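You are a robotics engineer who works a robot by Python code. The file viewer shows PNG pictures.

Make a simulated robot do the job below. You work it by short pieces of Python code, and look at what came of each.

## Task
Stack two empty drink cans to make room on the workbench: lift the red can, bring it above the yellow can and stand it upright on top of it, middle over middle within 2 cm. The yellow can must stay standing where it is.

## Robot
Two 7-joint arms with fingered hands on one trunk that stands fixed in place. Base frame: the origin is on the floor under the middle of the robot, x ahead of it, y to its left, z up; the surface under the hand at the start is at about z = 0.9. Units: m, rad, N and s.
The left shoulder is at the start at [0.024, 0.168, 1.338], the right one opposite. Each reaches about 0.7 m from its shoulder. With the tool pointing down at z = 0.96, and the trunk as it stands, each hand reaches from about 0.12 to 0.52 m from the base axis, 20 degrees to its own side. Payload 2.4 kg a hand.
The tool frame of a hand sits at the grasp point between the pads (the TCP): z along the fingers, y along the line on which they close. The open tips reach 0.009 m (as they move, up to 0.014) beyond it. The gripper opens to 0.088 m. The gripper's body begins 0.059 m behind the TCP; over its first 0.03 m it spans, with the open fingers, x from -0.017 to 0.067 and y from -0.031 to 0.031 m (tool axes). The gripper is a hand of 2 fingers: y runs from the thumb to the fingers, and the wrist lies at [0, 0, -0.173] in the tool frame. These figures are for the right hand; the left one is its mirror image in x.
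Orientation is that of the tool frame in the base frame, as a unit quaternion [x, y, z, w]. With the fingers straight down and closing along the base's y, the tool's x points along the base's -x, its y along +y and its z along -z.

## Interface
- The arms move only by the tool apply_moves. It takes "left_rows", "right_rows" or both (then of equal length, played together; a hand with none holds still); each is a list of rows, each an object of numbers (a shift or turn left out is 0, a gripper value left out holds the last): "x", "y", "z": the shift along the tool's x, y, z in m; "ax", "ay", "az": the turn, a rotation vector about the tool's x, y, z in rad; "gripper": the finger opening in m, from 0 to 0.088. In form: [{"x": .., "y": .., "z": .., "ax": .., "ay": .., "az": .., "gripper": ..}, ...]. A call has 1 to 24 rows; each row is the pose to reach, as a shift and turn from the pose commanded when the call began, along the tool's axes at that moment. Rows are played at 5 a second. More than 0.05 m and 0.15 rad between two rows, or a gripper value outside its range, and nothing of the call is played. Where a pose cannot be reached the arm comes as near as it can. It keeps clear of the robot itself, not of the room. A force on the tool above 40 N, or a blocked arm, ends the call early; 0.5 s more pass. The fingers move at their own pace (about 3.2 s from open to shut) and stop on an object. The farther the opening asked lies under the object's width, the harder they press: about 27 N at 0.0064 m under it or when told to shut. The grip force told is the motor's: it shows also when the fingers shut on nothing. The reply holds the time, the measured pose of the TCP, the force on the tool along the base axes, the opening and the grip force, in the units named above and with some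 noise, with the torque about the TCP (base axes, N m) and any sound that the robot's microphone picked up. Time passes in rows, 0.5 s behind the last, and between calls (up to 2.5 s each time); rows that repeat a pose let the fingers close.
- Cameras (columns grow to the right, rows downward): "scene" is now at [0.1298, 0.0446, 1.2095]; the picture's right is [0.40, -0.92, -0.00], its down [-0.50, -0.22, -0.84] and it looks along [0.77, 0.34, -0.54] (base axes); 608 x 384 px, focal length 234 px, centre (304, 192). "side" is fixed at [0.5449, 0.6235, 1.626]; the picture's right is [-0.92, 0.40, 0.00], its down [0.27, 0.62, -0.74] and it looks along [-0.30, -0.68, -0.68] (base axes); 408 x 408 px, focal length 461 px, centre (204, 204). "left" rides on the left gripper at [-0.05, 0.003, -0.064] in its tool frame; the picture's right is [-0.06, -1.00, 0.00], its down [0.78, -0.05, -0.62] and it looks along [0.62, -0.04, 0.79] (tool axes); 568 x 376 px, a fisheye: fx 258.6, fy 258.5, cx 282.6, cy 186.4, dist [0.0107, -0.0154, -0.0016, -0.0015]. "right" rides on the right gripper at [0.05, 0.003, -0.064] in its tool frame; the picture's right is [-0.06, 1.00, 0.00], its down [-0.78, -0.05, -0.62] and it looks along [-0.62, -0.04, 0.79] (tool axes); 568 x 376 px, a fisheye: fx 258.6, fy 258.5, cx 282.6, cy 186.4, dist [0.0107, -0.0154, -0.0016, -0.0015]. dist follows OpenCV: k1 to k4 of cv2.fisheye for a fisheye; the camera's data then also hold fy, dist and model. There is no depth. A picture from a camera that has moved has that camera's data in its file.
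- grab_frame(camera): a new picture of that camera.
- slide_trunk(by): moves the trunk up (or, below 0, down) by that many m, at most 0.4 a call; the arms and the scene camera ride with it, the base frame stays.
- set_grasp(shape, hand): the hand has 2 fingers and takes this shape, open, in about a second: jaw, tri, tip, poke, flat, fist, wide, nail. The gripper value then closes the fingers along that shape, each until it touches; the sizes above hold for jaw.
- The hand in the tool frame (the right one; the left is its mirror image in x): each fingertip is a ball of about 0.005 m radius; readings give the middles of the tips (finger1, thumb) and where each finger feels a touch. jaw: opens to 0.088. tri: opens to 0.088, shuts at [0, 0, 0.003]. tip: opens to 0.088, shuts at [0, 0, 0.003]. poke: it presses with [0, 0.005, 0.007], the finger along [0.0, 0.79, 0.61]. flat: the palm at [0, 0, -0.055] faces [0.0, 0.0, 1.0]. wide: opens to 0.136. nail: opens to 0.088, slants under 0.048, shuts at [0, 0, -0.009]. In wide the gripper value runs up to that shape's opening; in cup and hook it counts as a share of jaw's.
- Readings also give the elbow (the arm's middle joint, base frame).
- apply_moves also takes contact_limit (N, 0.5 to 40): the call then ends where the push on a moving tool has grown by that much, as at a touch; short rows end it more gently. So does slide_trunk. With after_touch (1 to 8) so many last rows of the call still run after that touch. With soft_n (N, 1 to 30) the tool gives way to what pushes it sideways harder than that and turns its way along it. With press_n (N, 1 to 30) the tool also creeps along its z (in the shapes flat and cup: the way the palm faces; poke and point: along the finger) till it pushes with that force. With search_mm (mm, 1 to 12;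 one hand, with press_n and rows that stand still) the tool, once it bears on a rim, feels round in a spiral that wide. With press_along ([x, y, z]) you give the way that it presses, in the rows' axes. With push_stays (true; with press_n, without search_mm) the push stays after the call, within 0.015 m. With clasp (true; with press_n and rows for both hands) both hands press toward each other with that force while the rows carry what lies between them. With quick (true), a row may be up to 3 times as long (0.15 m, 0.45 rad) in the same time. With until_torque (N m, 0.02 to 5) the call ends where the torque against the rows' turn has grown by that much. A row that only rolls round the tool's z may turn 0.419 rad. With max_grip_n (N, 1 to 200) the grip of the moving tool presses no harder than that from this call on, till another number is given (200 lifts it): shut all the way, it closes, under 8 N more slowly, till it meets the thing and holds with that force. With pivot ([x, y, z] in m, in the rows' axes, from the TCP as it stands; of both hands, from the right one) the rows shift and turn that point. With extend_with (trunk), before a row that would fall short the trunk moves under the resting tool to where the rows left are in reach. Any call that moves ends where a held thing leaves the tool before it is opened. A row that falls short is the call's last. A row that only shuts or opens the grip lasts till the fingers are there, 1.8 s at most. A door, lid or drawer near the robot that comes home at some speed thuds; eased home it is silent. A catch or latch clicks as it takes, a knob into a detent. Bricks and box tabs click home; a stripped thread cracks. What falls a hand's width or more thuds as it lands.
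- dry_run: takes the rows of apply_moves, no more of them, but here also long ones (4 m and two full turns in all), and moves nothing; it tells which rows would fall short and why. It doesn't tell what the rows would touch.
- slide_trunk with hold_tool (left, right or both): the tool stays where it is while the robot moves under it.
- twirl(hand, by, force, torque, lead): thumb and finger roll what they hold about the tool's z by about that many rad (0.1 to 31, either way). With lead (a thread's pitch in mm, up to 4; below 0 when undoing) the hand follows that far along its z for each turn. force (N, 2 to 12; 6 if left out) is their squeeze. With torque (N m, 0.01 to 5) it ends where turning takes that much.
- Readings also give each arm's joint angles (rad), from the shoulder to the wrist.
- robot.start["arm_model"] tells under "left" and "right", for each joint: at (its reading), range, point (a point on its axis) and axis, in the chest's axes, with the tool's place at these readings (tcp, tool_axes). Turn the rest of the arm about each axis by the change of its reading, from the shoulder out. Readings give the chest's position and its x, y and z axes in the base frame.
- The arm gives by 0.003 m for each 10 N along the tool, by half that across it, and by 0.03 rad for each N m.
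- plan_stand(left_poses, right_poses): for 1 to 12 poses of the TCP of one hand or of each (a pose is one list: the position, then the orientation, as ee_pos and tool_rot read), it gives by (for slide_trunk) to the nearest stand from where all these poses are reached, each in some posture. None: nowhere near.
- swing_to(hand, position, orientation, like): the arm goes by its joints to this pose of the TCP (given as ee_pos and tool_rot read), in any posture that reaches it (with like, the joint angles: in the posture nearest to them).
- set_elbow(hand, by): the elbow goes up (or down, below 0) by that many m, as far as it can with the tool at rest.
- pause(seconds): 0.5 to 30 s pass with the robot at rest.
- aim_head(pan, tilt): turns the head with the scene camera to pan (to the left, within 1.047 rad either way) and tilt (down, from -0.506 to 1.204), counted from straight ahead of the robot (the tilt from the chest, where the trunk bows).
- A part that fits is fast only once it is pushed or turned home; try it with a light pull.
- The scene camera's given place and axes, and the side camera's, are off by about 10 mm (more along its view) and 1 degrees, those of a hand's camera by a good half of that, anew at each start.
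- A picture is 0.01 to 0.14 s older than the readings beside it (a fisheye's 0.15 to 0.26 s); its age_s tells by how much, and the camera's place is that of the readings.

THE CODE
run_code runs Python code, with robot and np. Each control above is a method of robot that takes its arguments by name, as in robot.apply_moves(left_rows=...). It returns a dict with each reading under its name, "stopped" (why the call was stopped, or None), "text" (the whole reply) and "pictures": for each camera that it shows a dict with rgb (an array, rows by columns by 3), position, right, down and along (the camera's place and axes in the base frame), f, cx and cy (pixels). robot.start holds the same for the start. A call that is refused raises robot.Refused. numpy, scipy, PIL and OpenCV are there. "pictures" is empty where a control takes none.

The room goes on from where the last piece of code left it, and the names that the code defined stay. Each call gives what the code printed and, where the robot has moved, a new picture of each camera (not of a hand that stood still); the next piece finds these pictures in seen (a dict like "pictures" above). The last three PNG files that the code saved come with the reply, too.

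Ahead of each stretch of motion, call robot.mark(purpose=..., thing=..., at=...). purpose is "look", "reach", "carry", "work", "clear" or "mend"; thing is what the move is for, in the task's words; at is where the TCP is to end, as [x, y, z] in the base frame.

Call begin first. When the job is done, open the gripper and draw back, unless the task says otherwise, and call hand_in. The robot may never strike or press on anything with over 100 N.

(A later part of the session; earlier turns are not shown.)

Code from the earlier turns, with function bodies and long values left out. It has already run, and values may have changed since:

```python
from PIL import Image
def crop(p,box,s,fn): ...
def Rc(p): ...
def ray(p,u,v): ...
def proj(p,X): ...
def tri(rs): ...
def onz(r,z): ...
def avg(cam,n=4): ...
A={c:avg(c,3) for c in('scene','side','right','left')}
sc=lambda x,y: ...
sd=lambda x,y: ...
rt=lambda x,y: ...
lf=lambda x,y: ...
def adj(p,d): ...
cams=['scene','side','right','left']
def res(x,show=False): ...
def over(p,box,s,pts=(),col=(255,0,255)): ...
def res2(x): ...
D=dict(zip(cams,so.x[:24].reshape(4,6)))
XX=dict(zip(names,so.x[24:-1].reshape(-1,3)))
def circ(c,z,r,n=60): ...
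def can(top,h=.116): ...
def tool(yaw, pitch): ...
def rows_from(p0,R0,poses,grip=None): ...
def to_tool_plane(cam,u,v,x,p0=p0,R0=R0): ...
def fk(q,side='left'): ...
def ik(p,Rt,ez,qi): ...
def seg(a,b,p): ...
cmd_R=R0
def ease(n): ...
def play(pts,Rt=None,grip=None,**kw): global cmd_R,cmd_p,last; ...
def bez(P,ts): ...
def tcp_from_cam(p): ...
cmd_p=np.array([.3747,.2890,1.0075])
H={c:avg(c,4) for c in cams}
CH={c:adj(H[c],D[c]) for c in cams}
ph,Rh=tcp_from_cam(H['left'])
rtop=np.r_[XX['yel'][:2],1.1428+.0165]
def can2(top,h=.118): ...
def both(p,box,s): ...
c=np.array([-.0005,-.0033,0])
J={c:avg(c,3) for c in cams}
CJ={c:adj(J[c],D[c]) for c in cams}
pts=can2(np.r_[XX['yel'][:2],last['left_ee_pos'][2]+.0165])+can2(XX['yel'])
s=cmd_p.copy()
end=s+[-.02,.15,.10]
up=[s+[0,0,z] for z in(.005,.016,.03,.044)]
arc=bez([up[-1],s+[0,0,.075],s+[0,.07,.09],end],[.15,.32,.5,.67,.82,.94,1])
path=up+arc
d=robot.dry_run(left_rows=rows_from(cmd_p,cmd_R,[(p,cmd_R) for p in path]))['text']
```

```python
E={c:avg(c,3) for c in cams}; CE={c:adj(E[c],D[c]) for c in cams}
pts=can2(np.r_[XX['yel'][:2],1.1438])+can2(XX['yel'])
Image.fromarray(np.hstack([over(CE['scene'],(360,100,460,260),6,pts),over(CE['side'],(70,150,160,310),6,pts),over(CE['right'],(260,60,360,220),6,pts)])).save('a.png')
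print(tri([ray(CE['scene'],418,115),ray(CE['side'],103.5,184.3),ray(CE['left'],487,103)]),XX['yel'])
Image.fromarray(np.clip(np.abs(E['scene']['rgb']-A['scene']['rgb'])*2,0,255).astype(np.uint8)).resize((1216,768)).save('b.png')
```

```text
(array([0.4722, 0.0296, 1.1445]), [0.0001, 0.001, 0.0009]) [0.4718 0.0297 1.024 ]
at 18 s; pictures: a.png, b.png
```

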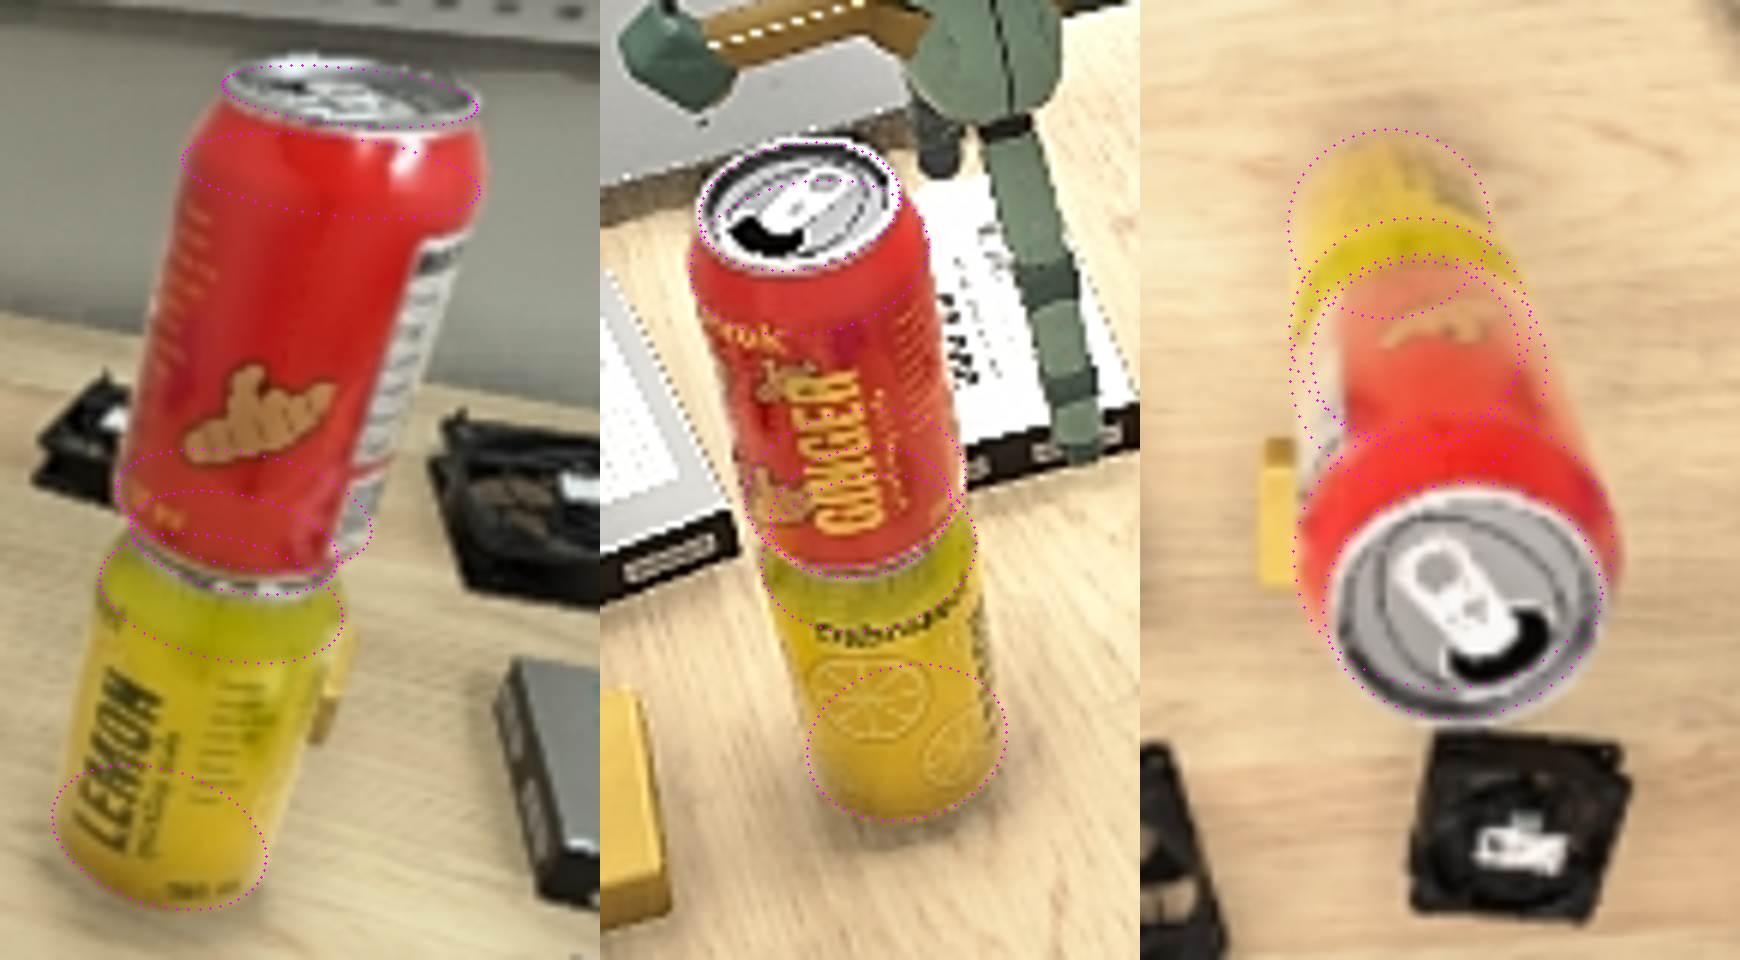

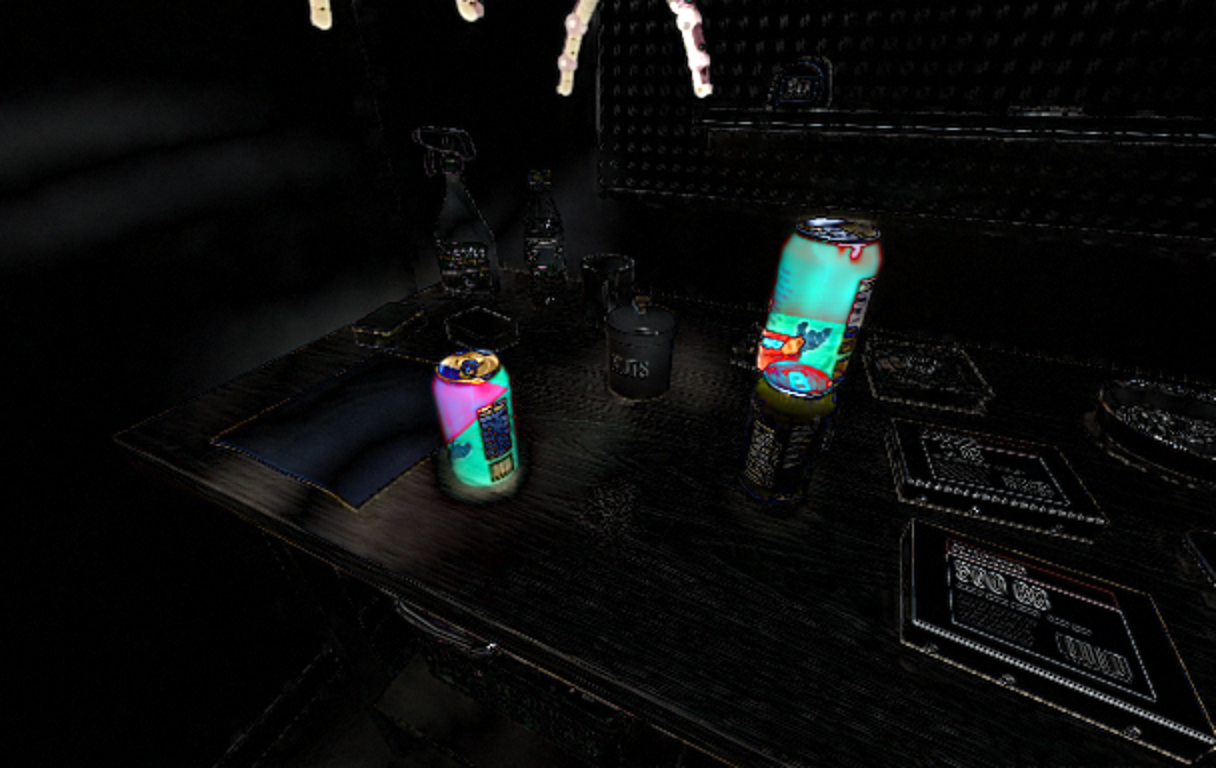

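Request:
hand_in()

```text
Handed in.
```

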